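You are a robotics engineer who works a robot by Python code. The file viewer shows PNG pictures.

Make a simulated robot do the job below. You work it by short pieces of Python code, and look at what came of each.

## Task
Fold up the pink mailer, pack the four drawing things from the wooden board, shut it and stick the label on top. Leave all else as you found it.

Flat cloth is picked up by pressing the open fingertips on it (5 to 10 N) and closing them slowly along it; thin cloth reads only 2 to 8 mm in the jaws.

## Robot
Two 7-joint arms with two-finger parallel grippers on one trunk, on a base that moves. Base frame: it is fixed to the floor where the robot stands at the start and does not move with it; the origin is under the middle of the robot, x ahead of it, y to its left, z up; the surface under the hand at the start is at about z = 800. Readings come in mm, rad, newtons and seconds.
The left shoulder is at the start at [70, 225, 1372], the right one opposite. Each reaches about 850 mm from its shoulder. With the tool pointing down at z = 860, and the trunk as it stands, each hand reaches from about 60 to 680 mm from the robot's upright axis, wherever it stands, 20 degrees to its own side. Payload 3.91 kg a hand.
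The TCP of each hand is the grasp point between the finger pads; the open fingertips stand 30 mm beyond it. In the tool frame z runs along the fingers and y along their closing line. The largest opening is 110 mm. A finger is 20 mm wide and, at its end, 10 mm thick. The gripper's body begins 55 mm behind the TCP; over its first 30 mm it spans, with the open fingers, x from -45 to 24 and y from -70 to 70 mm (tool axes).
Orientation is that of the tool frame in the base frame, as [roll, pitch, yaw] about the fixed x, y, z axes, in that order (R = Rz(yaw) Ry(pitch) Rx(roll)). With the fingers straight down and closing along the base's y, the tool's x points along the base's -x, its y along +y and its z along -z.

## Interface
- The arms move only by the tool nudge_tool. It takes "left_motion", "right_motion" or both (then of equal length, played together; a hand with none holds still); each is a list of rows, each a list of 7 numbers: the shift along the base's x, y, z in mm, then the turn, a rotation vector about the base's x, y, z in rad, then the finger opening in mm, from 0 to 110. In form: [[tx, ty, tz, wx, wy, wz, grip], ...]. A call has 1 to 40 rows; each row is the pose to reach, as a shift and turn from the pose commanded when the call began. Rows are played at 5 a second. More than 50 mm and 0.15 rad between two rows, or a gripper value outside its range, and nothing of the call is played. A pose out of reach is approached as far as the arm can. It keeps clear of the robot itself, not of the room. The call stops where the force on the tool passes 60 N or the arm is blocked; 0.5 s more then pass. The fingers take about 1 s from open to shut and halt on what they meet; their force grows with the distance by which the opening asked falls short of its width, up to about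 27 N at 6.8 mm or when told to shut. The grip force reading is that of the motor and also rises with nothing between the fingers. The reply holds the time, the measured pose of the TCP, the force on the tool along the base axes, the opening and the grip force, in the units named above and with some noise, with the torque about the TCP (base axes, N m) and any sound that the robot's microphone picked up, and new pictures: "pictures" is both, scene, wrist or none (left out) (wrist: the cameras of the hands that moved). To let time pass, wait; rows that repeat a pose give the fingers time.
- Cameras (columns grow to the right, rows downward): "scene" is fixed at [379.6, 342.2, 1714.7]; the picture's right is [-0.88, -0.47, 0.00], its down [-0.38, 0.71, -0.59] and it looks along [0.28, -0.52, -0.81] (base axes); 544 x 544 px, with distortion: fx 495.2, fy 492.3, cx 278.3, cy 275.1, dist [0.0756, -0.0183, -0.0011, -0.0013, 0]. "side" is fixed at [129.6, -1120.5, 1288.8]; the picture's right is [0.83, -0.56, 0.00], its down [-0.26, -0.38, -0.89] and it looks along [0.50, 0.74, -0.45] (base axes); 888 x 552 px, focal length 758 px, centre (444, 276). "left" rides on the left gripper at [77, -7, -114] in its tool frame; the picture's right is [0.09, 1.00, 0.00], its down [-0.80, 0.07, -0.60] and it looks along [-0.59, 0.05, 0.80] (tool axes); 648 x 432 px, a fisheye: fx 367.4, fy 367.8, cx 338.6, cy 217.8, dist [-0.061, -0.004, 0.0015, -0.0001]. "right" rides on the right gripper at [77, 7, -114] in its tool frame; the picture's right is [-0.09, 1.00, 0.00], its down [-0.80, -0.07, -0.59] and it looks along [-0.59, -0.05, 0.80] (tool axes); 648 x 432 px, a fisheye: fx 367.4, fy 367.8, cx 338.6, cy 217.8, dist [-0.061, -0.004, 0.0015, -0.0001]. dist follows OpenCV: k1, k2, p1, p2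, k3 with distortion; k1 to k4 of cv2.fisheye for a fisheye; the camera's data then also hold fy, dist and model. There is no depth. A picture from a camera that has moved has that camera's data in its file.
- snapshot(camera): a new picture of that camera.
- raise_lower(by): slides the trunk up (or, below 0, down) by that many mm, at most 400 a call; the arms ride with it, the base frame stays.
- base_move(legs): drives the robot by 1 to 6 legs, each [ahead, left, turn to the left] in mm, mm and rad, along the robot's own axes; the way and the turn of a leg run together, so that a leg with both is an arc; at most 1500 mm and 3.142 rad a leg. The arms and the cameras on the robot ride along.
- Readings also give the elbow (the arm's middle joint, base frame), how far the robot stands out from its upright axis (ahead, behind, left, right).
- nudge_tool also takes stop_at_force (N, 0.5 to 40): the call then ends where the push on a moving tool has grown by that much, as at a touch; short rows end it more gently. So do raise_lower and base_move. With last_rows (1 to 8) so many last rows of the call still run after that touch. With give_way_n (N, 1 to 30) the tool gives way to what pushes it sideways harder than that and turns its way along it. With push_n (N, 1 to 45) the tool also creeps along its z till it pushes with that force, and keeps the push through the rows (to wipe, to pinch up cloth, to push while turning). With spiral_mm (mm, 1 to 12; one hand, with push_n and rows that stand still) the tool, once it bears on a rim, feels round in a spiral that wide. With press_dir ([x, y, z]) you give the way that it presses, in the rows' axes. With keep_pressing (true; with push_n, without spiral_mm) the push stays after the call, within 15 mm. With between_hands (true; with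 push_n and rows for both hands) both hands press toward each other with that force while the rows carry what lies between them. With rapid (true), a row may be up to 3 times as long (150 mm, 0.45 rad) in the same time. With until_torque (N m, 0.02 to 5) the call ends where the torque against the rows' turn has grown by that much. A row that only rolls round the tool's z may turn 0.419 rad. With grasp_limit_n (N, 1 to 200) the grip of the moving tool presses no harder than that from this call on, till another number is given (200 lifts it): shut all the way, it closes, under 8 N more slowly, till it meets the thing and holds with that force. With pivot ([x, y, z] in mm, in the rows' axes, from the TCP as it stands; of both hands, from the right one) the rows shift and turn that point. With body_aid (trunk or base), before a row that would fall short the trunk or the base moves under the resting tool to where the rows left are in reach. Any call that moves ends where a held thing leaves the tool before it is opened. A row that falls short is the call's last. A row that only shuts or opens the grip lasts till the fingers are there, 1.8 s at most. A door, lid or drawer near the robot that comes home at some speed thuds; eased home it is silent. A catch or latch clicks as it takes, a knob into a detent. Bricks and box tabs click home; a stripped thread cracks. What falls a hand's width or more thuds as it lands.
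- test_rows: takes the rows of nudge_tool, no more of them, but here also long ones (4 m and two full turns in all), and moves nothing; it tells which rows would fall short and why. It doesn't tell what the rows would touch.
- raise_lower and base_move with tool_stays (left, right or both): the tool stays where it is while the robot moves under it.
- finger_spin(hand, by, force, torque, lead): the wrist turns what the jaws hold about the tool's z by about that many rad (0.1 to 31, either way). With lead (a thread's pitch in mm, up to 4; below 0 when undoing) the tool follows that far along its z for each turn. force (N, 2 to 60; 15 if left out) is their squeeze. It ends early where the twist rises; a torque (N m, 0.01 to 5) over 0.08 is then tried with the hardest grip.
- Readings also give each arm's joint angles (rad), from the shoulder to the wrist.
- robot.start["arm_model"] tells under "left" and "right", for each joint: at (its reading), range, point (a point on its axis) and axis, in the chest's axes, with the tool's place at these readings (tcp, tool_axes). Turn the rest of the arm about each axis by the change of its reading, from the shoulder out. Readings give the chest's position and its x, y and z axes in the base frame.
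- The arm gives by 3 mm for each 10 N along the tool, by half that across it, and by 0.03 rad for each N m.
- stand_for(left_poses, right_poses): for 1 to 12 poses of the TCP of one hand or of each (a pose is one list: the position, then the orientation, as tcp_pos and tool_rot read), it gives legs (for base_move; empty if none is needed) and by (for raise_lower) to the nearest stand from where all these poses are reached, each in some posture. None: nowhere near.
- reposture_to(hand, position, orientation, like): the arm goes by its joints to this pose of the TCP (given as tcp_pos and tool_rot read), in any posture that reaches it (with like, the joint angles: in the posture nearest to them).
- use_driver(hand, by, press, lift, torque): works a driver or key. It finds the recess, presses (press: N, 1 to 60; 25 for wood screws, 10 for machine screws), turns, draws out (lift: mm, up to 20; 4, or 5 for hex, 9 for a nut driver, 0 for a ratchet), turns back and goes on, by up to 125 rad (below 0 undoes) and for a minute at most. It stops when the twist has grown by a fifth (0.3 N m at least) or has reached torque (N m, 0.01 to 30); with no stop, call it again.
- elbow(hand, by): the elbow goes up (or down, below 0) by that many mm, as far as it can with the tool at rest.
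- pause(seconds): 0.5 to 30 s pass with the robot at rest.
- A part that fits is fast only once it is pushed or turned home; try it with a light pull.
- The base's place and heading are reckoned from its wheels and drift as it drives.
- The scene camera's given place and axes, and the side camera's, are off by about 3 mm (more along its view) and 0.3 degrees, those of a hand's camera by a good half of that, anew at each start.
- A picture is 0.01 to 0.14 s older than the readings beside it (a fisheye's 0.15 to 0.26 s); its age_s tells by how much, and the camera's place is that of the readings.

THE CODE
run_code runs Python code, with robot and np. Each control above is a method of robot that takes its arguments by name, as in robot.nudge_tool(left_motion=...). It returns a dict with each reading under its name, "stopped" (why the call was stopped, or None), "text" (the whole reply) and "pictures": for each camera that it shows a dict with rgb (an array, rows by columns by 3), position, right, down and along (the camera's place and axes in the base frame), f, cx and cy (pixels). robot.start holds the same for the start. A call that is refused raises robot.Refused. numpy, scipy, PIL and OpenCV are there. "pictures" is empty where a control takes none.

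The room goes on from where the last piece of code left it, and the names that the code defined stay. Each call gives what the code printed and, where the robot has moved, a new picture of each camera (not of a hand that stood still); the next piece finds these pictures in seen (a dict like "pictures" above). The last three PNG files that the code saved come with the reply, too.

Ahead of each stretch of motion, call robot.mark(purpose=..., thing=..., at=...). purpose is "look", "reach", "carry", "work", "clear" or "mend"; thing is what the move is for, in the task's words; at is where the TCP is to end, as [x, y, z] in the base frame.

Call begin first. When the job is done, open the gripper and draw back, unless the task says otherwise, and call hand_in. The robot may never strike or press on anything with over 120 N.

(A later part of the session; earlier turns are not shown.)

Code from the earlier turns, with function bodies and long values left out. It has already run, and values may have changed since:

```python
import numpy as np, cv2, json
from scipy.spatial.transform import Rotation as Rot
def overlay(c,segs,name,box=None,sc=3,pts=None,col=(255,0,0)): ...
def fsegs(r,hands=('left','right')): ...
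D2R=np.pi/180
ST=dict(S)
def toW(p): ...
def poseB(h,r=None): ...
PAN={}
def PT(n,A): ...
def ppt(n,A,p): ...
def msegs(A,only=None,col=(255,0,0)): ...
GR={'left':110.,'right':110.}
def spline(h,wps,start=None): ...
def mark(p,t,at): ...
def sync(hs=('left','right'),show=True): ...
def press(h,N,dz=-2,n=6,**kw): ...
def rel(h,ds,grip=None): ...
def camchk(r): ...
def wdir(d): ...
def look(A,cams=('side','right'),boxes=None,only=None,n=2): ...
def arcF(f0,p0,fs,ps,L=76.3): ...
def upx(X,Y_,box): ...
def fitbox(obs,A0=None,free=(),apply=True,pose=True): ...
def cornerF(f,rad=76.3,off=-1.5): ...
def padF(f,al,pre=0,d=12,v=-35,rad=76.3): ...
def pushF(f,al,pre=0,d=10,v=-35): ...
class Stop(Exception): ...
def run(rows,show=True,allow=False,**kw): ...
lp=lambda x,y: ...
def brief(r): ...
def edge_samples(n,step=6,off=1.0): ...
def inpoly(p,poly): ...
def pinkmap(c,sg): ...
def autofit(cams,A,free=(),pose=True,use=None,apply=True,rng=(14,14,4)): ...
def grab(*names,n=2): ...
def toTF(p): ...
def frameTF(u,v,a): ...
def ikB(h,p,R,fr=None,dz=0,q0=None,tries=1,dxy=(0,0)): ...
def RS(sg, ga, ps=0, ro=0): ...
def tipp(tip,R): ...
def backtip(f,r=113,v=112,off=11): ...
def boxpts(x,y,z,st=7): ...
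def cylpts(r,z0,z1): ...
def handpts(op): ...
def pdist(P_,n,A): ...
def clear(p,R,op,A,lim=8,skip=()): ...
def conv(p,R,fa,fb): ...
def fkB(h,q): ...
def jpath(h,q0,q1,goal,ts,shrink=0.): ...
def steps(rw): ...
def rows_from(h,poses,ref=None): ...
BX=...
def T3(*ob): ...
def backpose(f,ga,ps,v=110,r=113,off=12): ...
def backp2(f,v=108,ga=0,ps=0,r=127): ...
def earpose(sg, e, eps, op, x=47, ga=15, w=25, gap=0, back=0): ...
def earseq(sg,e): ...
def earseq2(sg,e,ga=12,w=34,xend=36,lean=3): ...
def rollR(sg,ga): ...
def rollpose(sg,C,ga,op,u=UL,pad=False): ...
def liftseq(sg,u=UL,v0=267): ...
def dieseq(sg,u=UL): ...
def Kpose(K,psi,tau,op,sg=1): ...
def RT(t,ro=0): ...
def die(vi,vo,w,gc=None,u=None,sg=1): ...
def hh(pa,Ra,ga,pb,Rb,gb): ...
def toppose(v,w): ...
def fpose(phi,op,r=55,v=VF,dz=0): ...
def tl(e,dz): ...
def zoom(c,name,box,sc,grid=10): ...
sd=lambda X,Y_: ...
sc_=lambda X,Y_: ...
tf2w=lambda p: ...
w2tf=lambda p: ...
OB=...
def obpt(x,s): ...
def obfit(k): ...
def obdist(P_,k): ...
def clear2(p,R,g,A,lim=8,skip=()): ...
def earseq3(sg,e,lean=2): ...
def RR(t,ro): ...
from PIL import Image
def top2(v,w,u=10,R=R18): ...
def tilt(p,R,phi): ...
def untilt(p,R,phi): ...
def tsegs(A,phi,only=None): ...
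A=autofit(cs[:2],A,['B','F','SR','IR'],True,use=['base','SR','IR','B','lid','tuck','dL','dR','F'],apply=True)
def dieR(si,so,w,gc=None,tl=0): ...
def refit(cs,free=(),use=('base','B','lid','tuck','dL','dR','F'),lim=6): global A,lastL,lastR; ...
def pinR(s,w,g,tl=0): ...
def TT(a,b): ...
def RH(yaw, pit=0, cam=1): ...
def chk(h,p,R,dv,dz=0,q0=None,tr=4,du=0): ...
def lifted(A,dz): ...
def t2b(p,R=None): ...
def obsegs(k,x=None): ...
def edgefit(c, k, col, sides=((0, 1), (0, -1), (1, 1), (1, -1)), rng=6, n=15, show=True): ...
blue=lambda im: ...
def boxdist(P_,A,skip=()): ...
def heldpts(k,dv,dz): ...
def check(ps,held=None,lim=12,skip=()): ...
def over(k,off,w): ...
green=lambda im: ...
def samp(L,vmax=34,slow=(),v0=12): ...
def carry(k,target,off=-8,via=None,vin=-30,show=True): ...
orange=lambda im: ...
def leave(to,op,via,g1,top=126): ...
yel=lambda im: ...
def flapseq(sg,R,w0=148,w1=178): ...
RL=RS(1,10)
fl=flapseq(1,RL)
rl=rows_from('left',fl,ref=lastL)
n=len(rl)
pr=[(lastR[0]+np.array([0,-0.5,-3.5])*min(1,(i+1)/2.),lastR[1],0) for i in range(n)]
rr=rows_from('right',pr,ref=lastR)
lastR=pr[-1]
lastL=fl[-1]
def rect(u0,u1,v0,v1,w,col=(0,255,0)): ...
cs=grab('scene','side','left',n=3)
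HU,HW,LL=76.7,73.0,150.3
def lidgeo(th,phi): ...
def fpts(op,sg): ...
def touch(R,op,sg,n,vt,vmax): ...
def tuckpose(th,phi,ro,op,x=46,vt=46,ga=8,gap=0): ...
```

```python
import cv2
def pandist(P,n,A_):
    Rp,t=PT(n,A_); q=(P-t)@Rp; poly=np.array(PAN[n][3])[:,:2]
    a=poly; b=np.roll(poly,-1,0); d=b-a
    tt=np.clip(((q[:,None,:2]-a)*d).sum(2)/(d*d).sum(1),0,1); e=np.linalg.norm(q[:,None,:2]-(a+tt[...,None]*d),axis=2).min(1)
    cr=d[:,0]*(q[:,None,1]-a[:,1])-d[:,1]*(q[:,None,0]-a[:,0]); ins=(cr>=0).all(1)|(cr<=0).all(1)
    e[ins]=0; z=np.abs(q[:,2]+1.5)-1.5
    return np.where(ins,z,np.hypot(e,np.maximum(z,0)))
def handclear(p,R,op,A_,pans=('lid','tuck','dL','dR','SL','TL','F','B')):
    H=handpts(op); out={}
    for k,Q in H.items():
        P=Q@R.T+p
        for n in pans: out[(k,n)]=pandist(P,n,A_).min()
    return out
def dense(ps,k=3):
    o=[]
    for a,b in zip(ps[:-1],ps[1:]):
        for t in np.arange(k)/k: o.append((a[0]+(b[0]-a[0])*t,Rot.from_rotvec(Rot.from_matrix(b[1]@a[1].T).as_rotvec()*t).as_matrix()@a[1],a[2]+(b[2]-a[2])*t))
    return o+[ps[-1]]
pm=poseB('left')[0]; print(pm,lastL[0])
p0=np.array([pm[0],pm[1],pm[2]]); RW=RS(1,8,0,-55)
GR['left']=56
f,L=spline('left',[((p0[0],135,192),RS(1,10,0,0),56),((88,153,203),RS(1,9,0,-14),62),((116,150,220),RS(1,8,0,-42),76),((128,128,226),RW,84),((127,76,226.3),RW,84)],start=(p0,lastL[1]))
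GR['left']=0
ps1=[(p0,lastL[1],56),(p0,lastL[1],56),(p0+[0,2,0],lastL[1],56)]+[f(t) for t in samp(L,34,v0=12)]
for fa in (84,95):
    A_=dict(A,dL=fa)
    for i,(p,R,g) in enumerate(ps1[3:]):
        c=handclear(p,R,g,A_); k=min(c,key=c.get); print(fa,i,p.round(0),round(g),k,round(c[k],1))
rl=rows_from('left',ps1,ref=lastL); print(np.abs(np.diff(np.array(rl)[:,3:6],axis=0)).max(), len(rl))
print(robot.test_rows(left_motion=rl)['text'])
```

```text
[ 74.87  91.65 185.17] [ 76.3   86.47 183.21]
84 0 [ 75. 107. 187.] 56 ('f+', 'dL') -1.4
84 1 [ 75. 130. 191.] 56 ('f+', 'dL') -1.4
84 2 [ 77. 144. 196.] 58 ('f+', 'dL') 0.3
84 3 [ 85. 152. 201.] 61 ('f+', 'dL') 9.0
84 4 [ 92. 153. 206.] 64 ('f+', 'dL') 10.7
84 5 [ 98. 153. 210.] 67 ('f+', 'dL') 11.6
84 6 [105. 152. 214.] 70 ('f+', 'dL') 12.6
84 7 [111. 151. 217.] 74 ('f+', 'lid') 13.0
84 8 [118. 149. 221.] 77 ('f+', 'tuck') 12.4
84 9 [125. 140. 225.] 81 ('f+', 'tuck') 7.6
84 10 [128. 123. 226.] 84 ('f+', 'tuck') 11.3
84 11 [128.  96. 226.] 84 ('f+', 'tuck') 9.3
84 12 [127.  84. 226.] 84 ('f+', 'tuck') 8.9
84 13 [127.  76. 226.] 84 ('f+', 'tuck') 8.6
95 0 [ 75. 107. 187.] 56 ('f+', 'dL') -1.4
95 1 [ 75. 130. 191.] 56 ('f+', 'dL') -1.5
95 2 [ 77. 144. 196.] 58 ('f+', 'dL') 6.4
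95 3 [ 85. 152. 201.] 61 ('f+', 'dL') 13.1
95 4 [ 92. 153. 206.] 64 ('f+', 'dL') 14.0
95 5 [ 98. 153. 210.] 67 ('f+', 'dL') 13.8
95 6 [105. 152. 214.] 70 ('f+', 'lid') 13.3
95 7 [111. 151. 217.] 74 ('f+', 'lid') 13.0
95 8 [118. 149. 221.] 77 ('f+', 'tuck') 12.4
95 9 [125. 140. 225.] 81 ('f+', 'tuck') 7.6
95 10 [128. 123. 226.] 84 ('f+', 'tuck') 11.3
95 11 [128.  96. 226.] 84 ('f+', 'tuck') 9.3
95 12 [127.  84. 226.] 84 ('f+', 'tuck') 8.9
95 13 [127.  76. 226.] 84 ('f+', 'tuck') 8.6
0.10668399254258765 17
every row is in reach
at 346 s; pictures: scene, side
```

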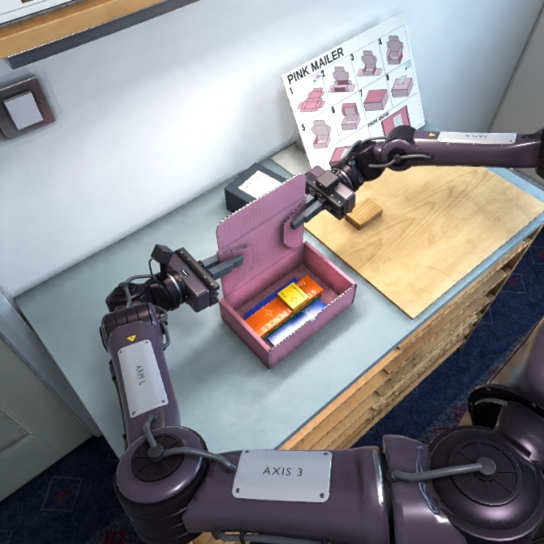

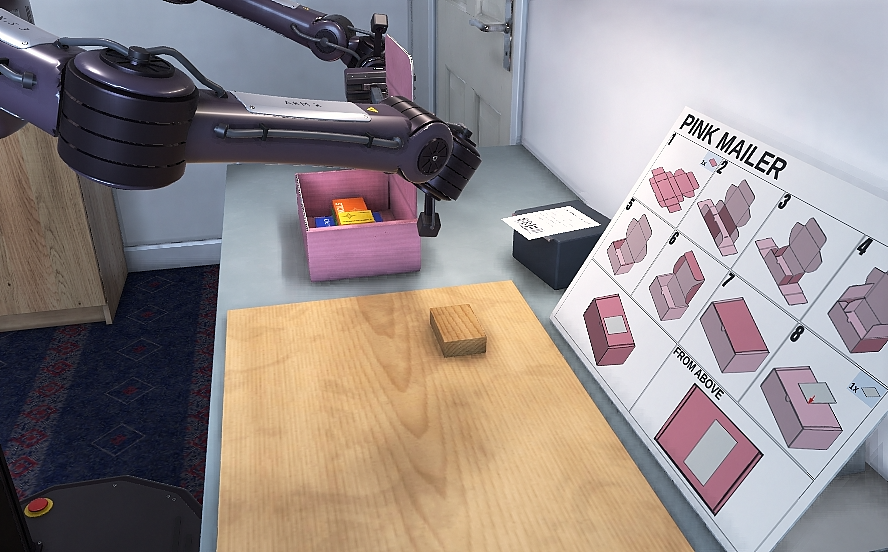

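```python
n=len(rl)
pr=[(lastR[0]+np.array([0,-1.5,1.]),lastR[1],0) for i in range(n)]
rr=rows_from('right',pr,ref=lastR)
mark('reach','tuck flap of the mailer lid',ps1[-1][0])
r=run(dict(left_motion=rl,right_motion=rr))
lastR=pr[-1]; lastL=(*poseB('left'),84)
A['dL']=90
cs=grab('scene','side','left','right')
refit(cs,free=('lid','dL'))
print(A,BX)
overlay(cs[0],msegs(A),'a.png',(170,140,420,390),3.6)
overlay(cs[1],msegs(A),'b.png',(230,0,530,310),3.2)
overlay(cs[2],msegs(A),'c.png',None,1.5)
```

```text
t 350.9 stopped: None
  left p [125.7  74.5 228. ] zyx [144.8   0.  -82.1] F [0.1 0.4 0.3]  T [-0.04 -0.01 -0.01] op 83.6 g 0.1 q [ 1.33  0.64 -1.48  0.9  -0.64  1.22 -1.42]
  right p [ 74.6 -93.1 181.8] zyx [90.7  0.1 81.1] F [-0.  -1.1 13.6]  T [ 0.38 -0.08  0.27] op 8.2 g 26.0 q [ 1.19  0.67 -1.48  1.23 -0.38  0.94  0.92]
  | stops so far: 2, the hardest at 89 N
autofit shift [ 1.06  0.85 -0.51] {'lid': -0.1, 'dL': 49.5} -75
{'F': 90, 'eFL': 90, 'eFR': 93, 'B': np.float64(90.3314803001976), 'lid': np.float64(-0.08257546546729332), 'eBL': 90, 'eBR': 91, 'dL': np.float64(49.454344775010405), 'dR': 177, 'tuck': np.float64(-0.01361624163627566), 'SL': 90, 'TL': 72, 'IL': 108, 'SR': 90, 'TR': 72, 'IR': 108} {'c': array([ 621.65, -158.74]), 'th': np.float64(-0.3772548776685553), 'z': np.float64(802.0312919864194)}
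at 351 s; pictures: scene, left, side, a.png, b.png, c.png
```

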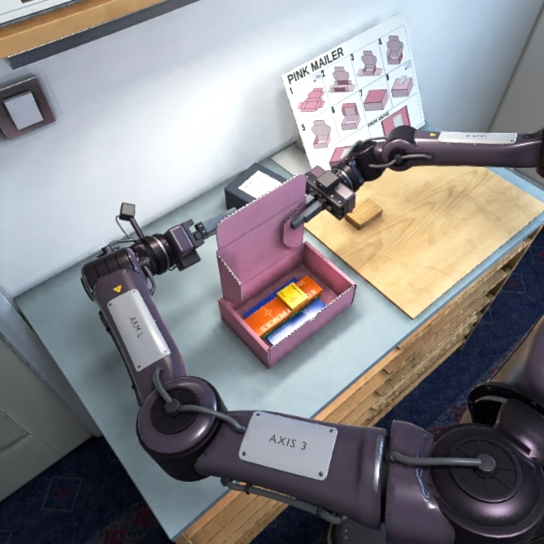

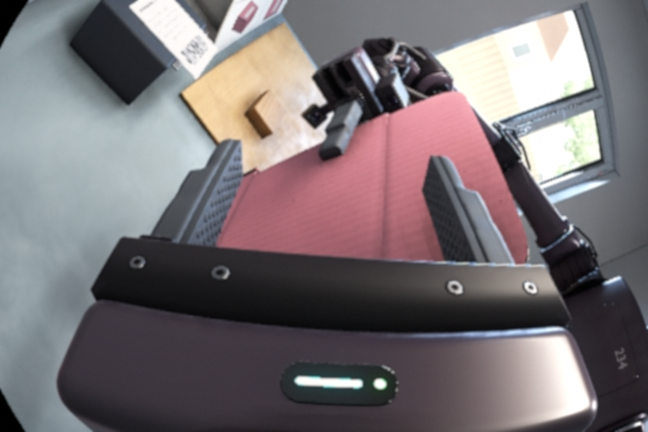

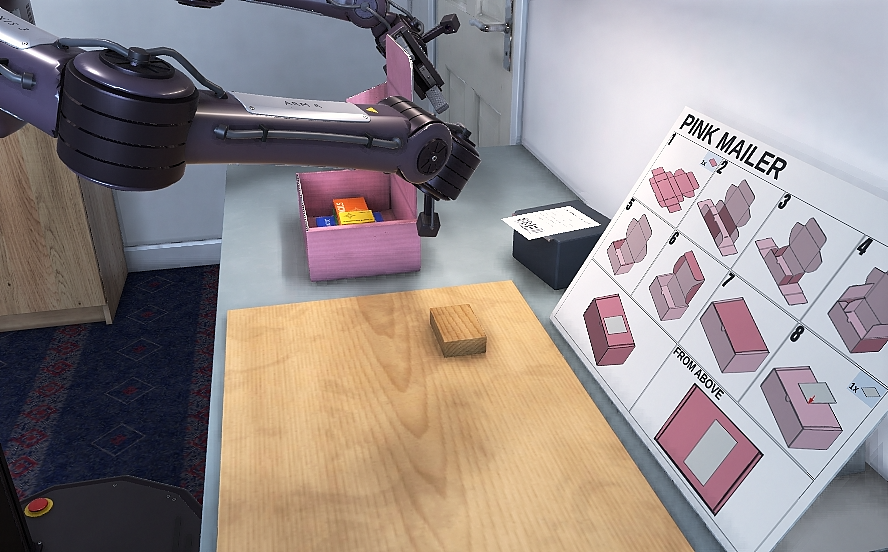

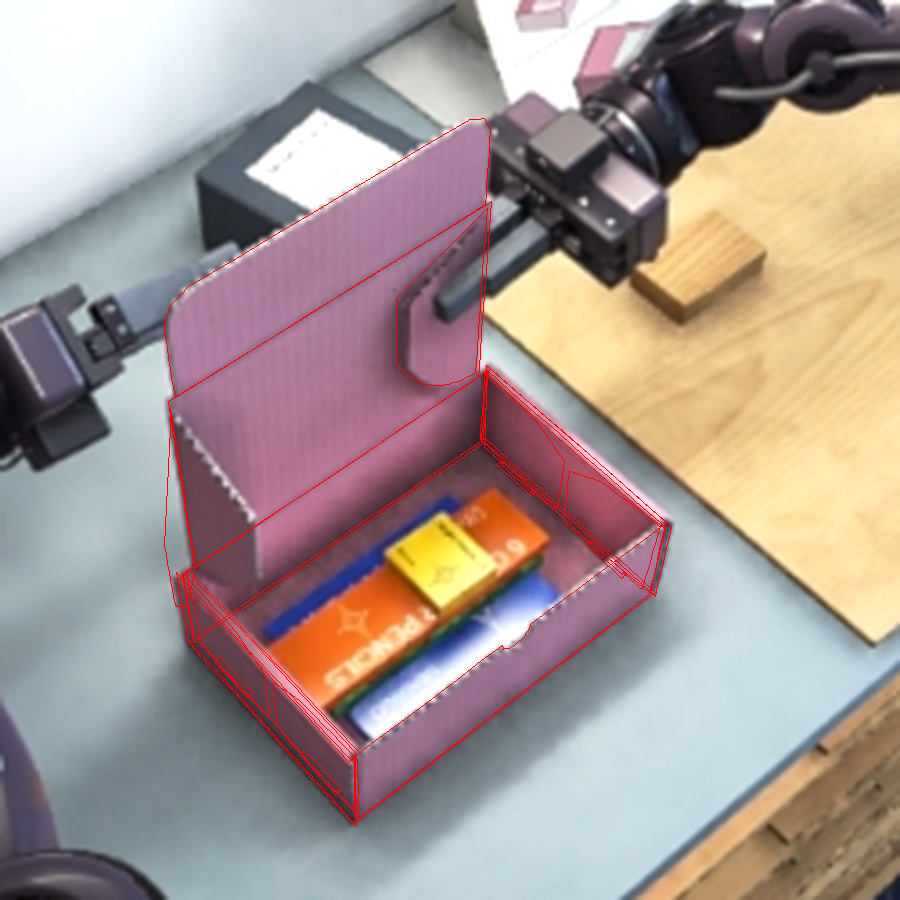

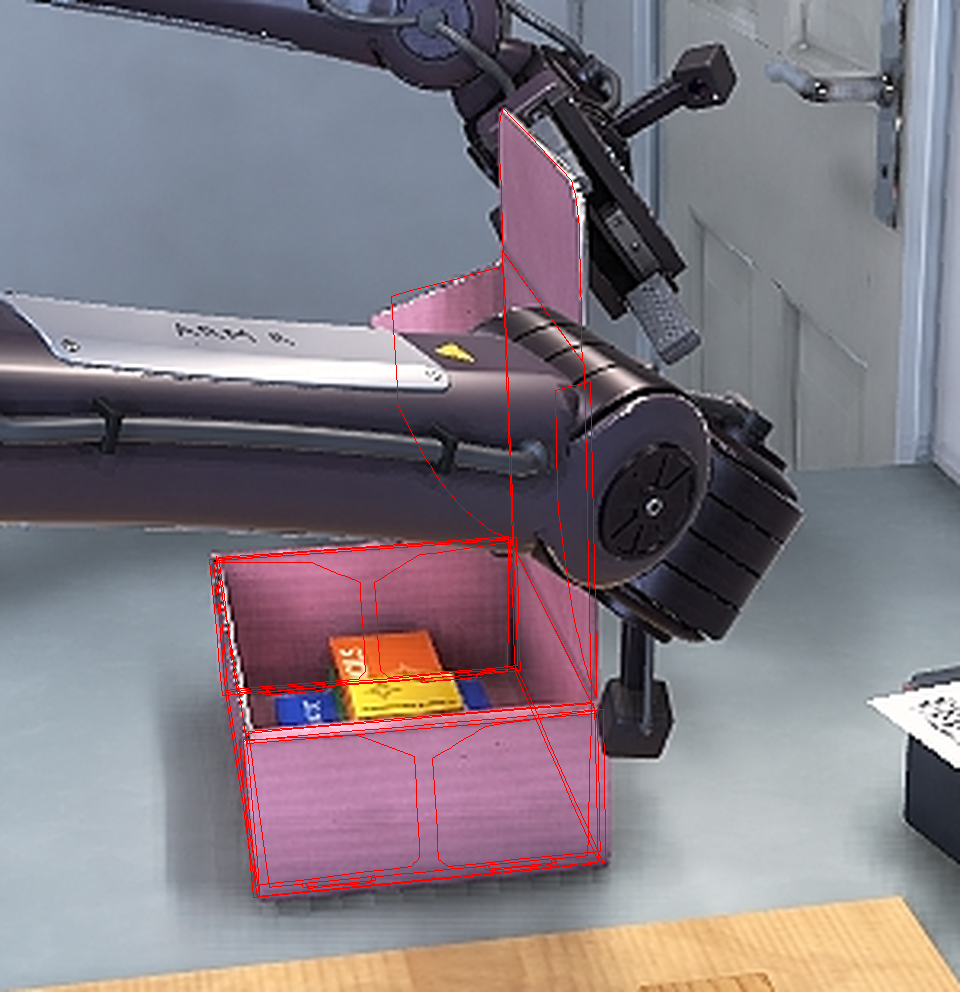

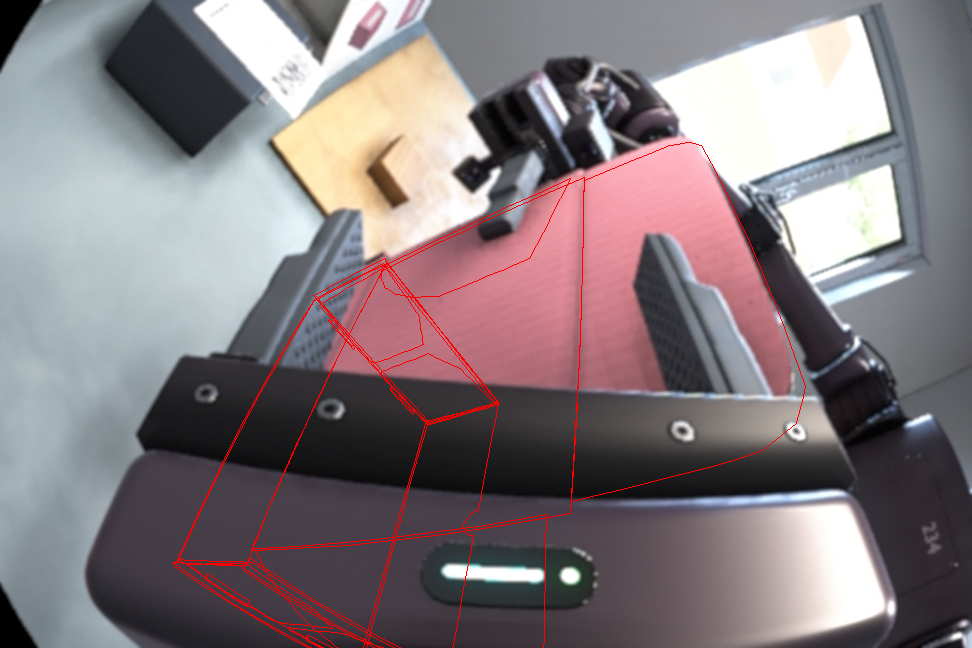

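```python
A['dL']=90
sg=[]
for a,col in ((85,(255,0,0)),(90,(0,255,0)),(95,(0,0,255)),(100,(255,255,0))): sg+=msegs(dict(A,dL=a),['dL'],col)
cs=grab('scene','side',n=4)
im1=overlay(cs[0],sg,None,(210,240,260,315),12); im2=overlay(cs[0],[],None,(210,240,260,315),12)
im=Image.new('RGB',(1200,900)); im.paste(im1,(0,0)); im.paste(im2,(600,0)); im.save('a.png')
overlay(cs[1],sg,'b.png',(335,70,400,115),14)
```

```text
at 351 s; pictures: a.png, b.png
```

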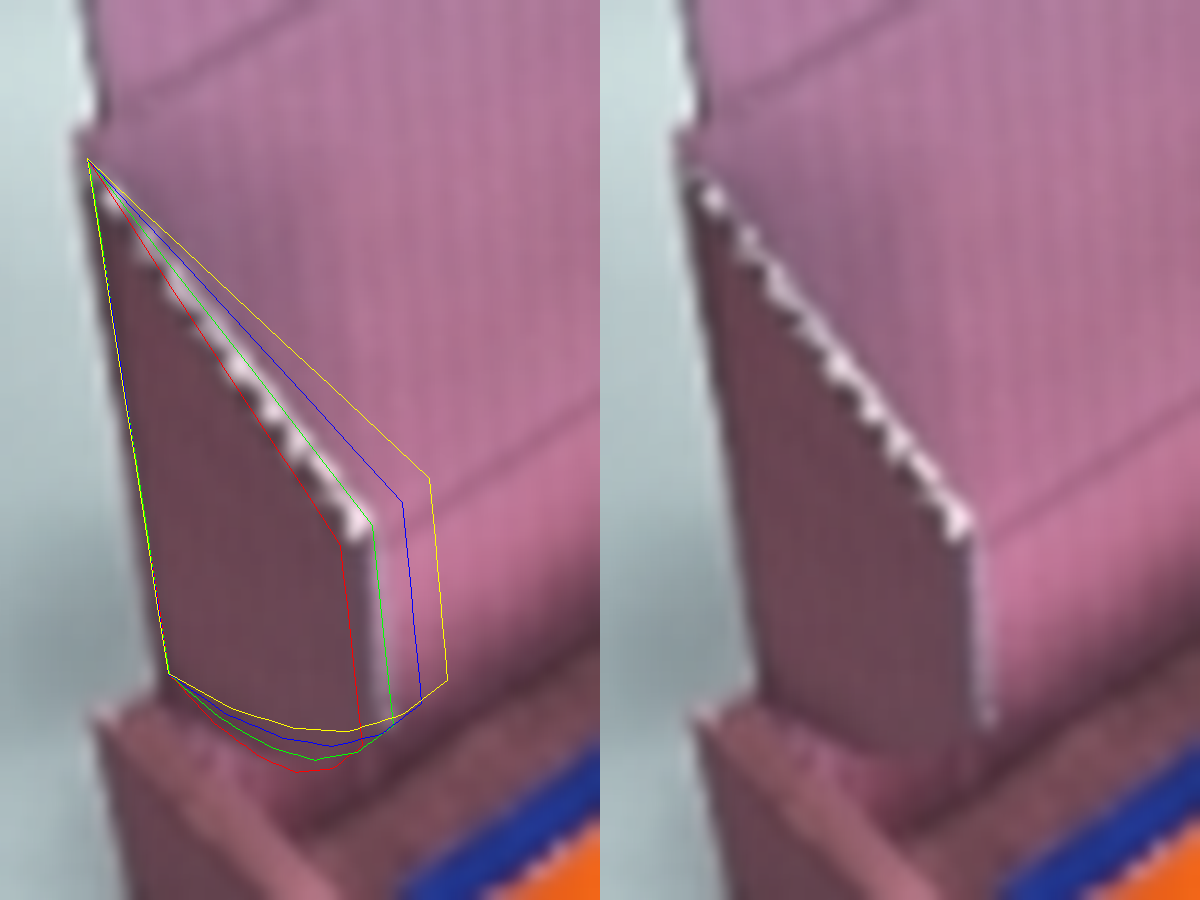

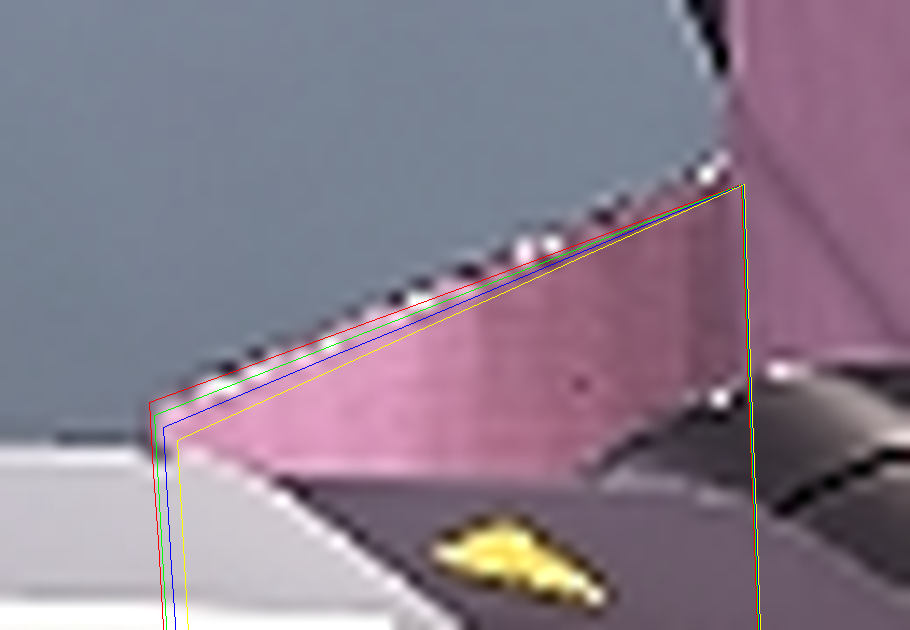

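```python
def tuckpose2(th,phi,ro,op,x=46,vt=46,ga=8,gap=0):
    R=RS(1,ga,0,ro); H,dl,nl,C,dt,nt=lidgeo(th,phi); q,v0=touch(R,op,1,nt,vt,103); qi=R@np.array([-10,op/2+.5,30])
    p=C+(x-qi@dt)*dt+(1.5+gap-q@nt)*nt; p[1]=v0
    q2,_=touch(R,op,-1,nl,vt,107); g2=(p+q2-H)@nl-1.5; r2=(p+q2-H)@dl
    return p,R,g2,r2
st=[]
for phi in (-4,3,12,24,38,52,66,79,90,99,105,108):
    p,R,g2,r2=tuckpose2(90,phi,-55,84); st.append((p,R,84)); print(phi,p.round(1),round(g2,1),round(r2))
rl=rows_from('left',st,ref=lastL); print(np.round(rl[0],2))
mark('work','tuck flap of the mailer lid',st[-1][0])
r=run(dict(left_motion=rl))
lastL=st[-1]
A['tuck']=105
cs=grab('scene','side','left','right')
refit(cs,free=('lid',),use=('base','B','lid','dL','F'))
print(A,BX)
sg=msegs(A)+msegs(dict(A,tuck=100),['tuck'],(0,255,0))+msegs(dict(A,tuck=110),['tuck'],(0,0,255))
overlay(cs[0],sg,'a.png',(170,140,420,390),3.6)
overlay(cs[1],sg,'b.png',(230,0,530,310),3.2)
overlay(cs[3],sg,'c.png',None,1.5)
```

```text
-4 [123.4  75.7 243.8] 61.3 134
3 [115.6  75.7 245.1] 53.6 135
12 [105.9  75.7 245. ] 43.9 135
24 [ 93.7  75.7 242.1] 31.7 132
38 [ 82.1  75.7 235.9] 20.1 126
52 [ 73.9  75.7 228.2] 11.9 118
66 [ 67.9  75.7 218.8] 5.8 109
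79 [ 64.4  75.7 208.9] 2.4 99
90 [ 63.3  75.7 200.2] 1.3 90
99 [ 63.6  75.7 193. ] 1.6 83
105 [ 64.4  75.7 188.2] 2.4 78
108 [ 65.1  75.7 185.9] 3.0 76
[-0.18  1.1  15.84  0.    0.   -0.01 84.  ]
t 353.8 stopped: None
  left p [ 66.7  76.1 187.9] zyx [145.2   0.  -82.5] F [ 2.  -1.3  5.9]  T [-0.13  0.22  0.11] op 83.9 g 1.8 q [ 1.16  0.81 -1.38  1.18 -0.61  1.1  -1.44]
  right p [ 71.8 -92.3 182.3] zyx [91.   0.9 81.1] F [-2.7 -0.3 11.9]  T [ 0.3  -0.17  0.34] op 8.2 g 26.5 q [ 1.2   0.67 -1.48  1.23 -0.39  0.94  0.91]
  | stops so far: 2, the hardest at 89 N
autofit shift [-0.    8.99  0.11] {'lid': -0.4} -23
rejected
{'F': 90, 'eFL': 90, 'eFR': 93, 'B': np.float64(90.3314803001976), 'lid': np.float64(-0.08257546546729332), 'eBL': 90, 'eBR': 91, 'dL': 90, 'dR': 177, 'tuck': 105, 'SL': 90, 'TL': 72, 'IL': 108, 'SR': 90, 'TR': 72, 'IR': 108} {'c': array([ 621.65, -158.74]), 'th': np.float64(-0.3772548776685553), 'z': np.float64(802.0312919864194)}
at 354 s; pictures: scene, left, side, a.png, b.png, c.png
```

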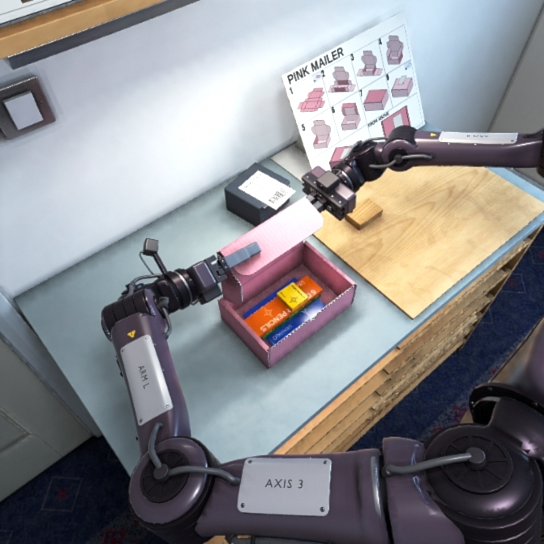

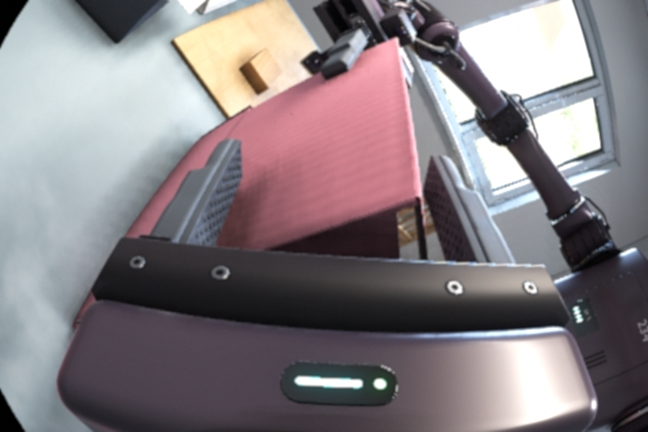

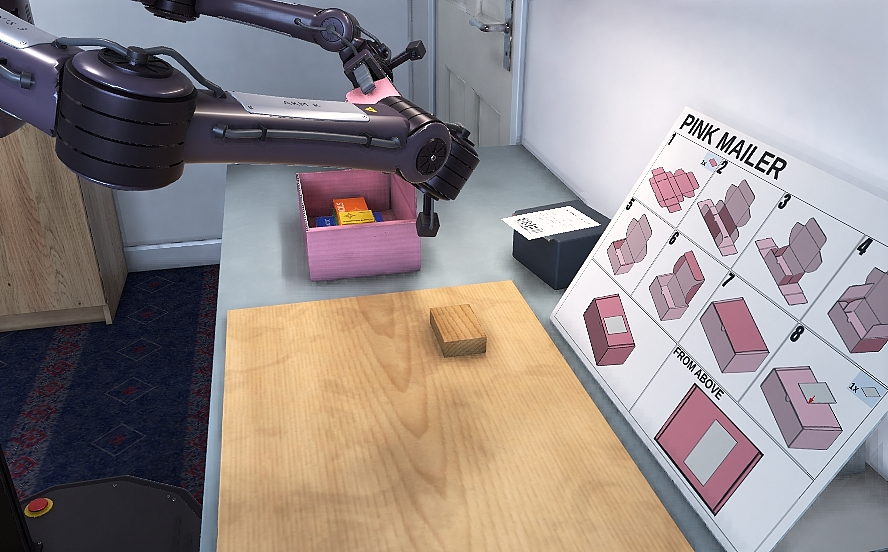

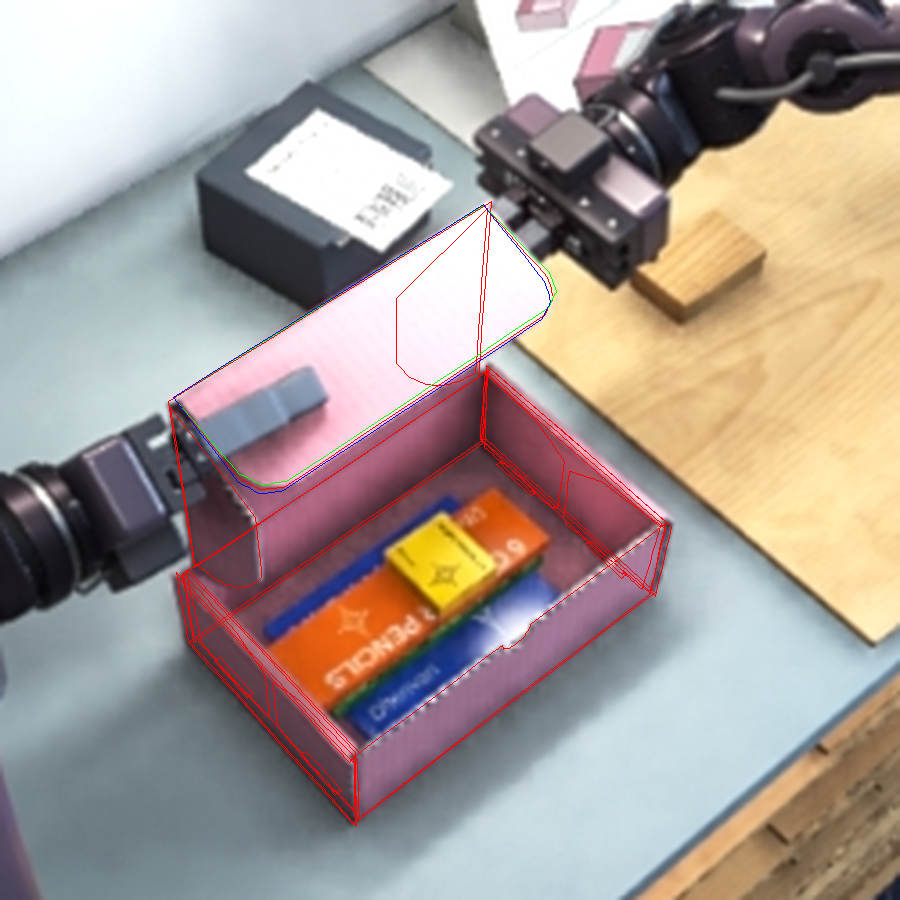

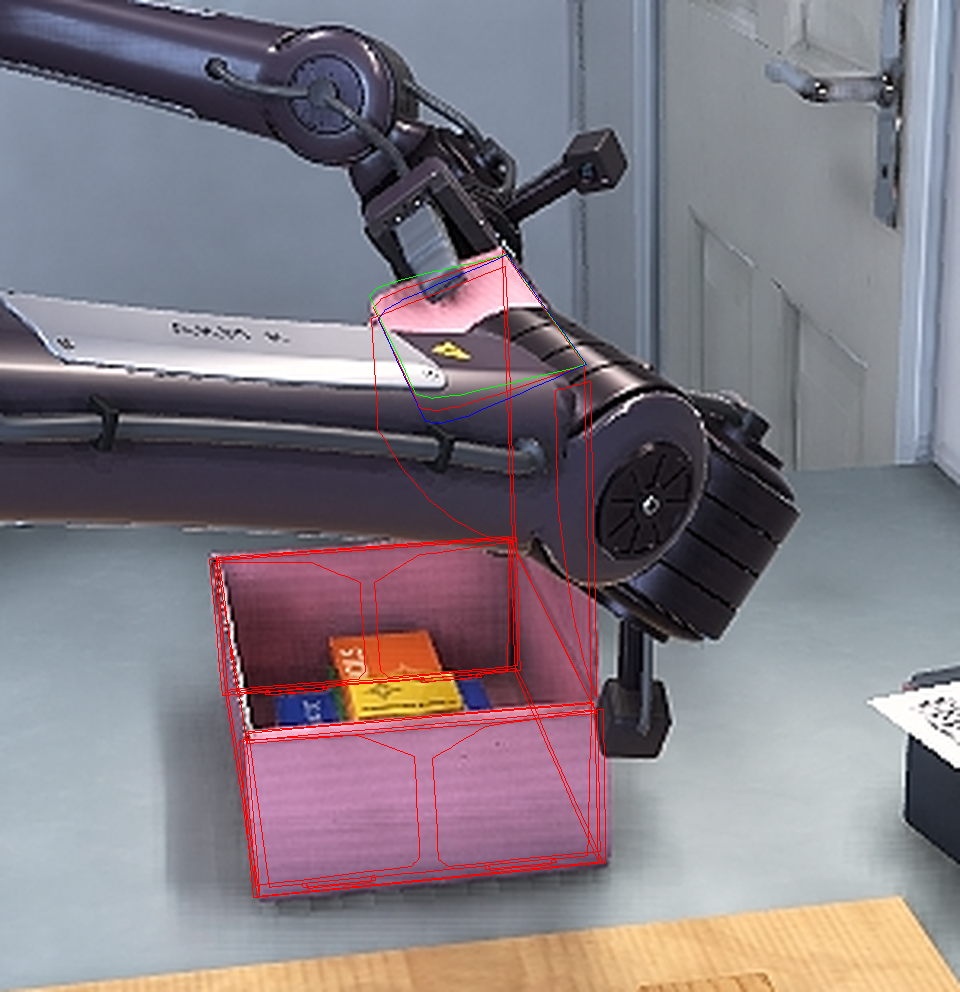

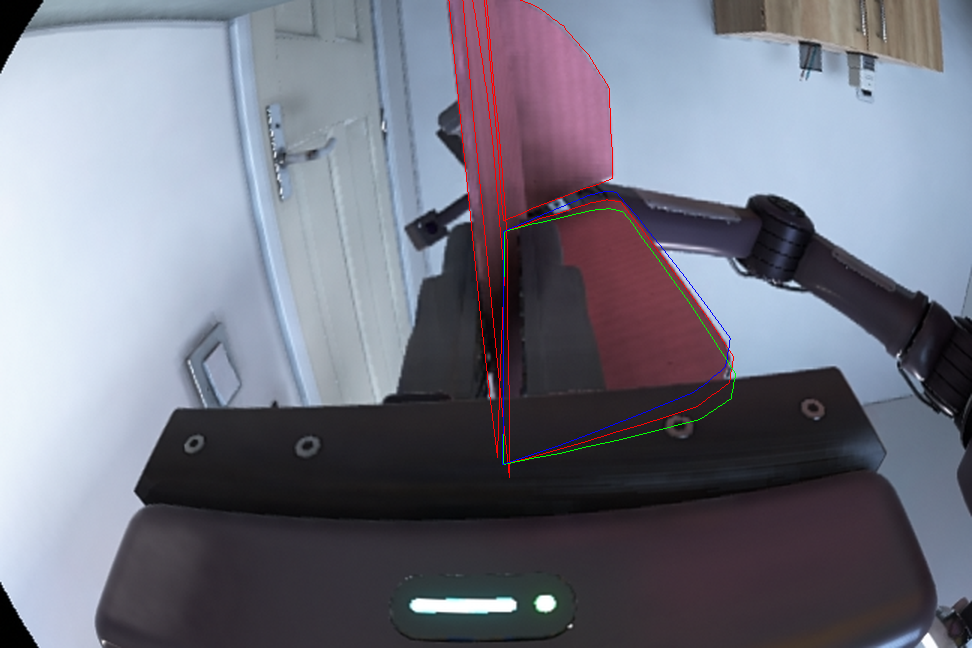

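```python
from scipy.optimize import least_squares
pm,Rm_=poseB('left')
def implied(th,pm,ro,op):
    s=least_squares(lambda z:(tuckpose2(th,z[0],ro,op,x=z[1])[0]-pm)[[0,2]],[105,46]); return s.x,tuckpose2(th,s.x[0],ro,op,x=s.x[1])[2:]
for th in (90,88.6): print(th,implied(th,pm,-55.2,83.9))
for op in (74,76,78,80):
    print(op,[np.round(v,1) for v in tuckpose2(88.6,109,-53.6,op,x=46.5)[0::2]])
A['lid']=1.2
sg=msegs(A,['lid','dL'])+msegs(dict(A,tuck=100),['tuck'],(0,255,0))+msegs(dict(A,tuck=105),['tuck'],(255,0,0))+msegs(dict(A,tuck=110),['tuck'],(0,0,255))
cs=grab('scene','side','left','right',n=3)
overlay(cs[3],sg,'a.png',(300,90,520,270),4.5)
overlay(cs[2],sg+[(a,b,(0,255,255)) for a,b in fsegs(ST,('left',))],'b.png',(170,20,540,290),2.7)
```

```text
90 (array([106.17,  43.73]), (np.float64(4.533723938779208), np.float64(77.76037163923206)))
88.6 (array([106.17,  40.17]), (np.float64(6.254962359791858), np.float64(70.35490142443783)))
74 [array([ 59.2,  75.7, 188.6]), np.float64(-2.9)]
76 [array([ 59.8,  75.7, 187.8]), np.float64(-1.8)]
78 [array([ 60.4,  75.7, 187. ]), np.float64(-0.6)]
80 [array([ 61. ,  75.7, 186.2]), np.float64(0.5)]
at 354 s; pictures: a.png, b.png
```

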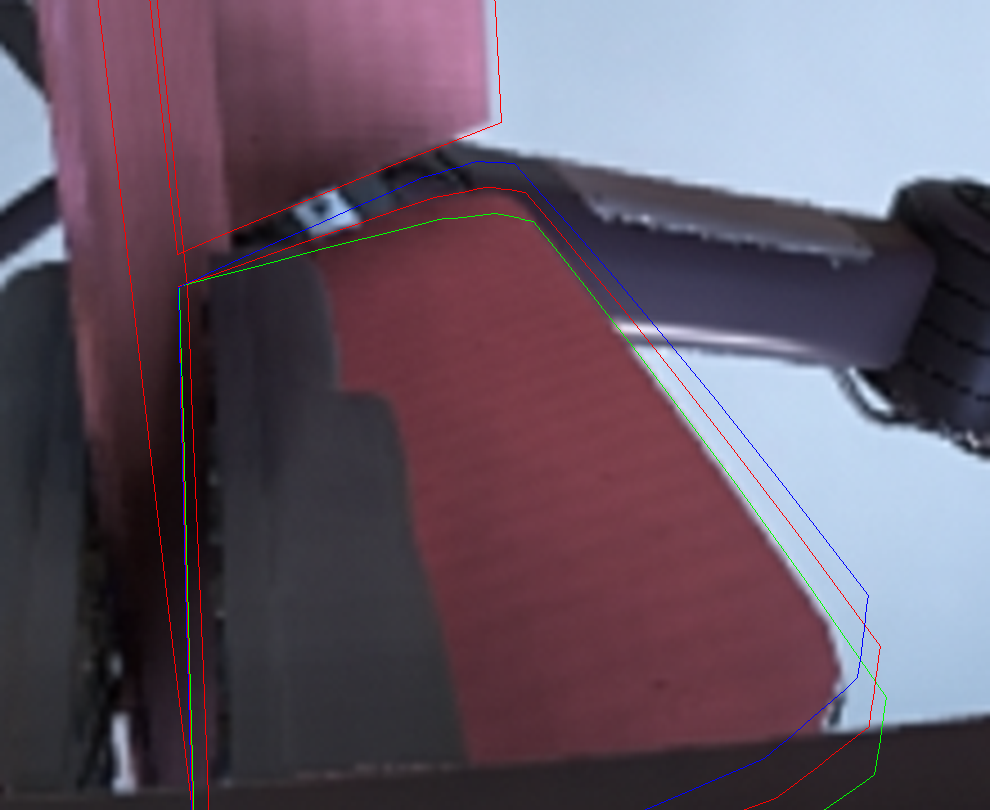

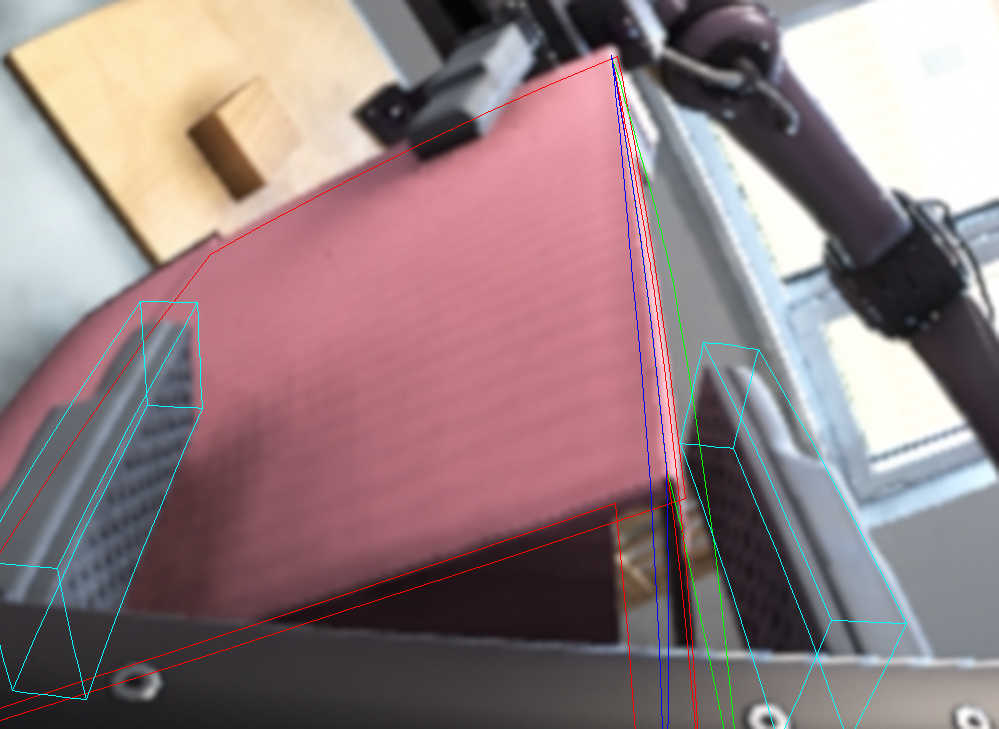

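```python
def wedge(th,phi=111,op=78,x=45.5,off=(-1.6,-2.0)):
    p,R,g2,r2=tuckpose2(th,phi,-55+(90-th),op,x=x); a=(90-th)*D2R
    o=np.array([off[0]*np.cos(a)-off[1]*np.sin(a),0,off[0]*np.sin(a)+off[1]*np.cos(a)])
    return p+o,R,op
pR,RR_=poseB('right'); zr=lastR[1][:,2]
ret=[0,0,2,13,33,55,70,75]
ths=[89,89,89,89,89,89,89,88,84,78,71,64,58,53,50]
pl=[]
for i,th in enumerate(ths):
    p,R,g=wedge(th); a=min(1,(i+1)/3.); pl.append((lastL[0]+(p-lastL[0])*a,R,g))
pr=[(pR+[1.2,0,0]-zr*ret[min(i,len(ret)-1)],lastR[1],56) for i in range(len(ths))]
print(lastR[0],pR,lastL[0],pl[2][0],pl[-1][0])
for th,(p,R,g) in zip(ths,pl):
    c=handclear(p,R,g,dict(A,lid=90-th,tuck=109,dL=90)); c={k:v for k,v in c.items() if not(k[0] in('f+','f-') and k[1] in('lid','tuck'))}; k=min(c,key=c.get); print(th,p.round(1),k,round(c[k],1))
rl=rows_from('left',pl,ref=lastL); rr=rows_from('right',pr,ref=lastR)
print(robot.test_rows(left_motion=rl,right_motion=rr)['text'])
mark('work','lid of the mailer',pl[-1][0])
r=run(dict(left_motion=rl,right_motion=rr))
lastL=pl[-1]; lastR=(*poseB('right'),56)
A.update(lid=40,tuck=109,dR=104,dL=90)
cs=grab('scene','side','left','right')
sg=msegs(A)
overlay(cs[0],sg,'a.png',(170,140,420,390),3.6)
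overlay(cs[1],sg,'b.png',(230,0,530,310),3.2)
overlay(cs[3],sg,'c.png',None,1.5)
```

```text
[ 73.75 -95.15 173.71] [ 71.8  -92.3  182.27] [ 65.06  75.71 185.89] [ 61.07  75.71 183.95] [ -2.48  75.71 150.12]
89 [ 63.7  75.7 185.2] ('f-', 'dL') 4.4
89 [ 62.4  75.7 184.6] ('f-', 'dL') 3.1
89 [ 61.1  75.7 183.9] ('f-', 'dL') 1.7
89 [ 61.1  75.7 183.9] ('f-', 'dL') 1.7
89 [ 61.1  75.7 183.9] ('f-', 'dL') 1.7
89 [ 61.1  75.7 183.9] ('f-', 'dL') 1.7
89 [ 61.1  75.7 183.9] ('f-', 'dL') 1.7
88 [ 59.2  75.7 183.7] ('f-', 'dL') 1.9
84 [ 51.8  75.7 182.2] ('f-', 'dL') 2.5
78 [ 41.   75.7 178.9] ('f-', 'dL') 3.3
71 [ 28.9  75.7 173.8] ('f-', 'dL') 4.3
64 [ 17.5  75.7 167.2] ('f-', 'dL') 5.2
58 [  8.4  75.7 160.5] ('f-', 'dL') 5.9
53 [  1.4  75.7 154.2] ('f-', 'dL') 6.4
50 [ -2.5  75.7 150.1] ('f-', 'dL') 6.7
every row is in reach
t 357.4 stopped: None
  left p [ -0.9  76.7 151.2] zyx [104.8  -0.2 -82.2] F [-0.9 -0.1  4.3]  T [-0.07 -0.11  0.17] op 79.2 g 2.2 q [ 1.08  1.   -1.5   1.48 -0.31  1.01 -2.02]
  right p [  74.2 -164.6  195.6] zyx [89.8  0.1 80. ] F [-0.2 -0.3 -0.4]  T [-0.03  0.01  0.01] op 56.2 g 0.1 q [ 1.24  0.81 -1.48  1.24 -0.46  1.04  0.89]
  | stops so far: 2, the hardest at 89 N
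at 357 s; pictures: scene, right, left, side, a.png, b.png, c.png
```

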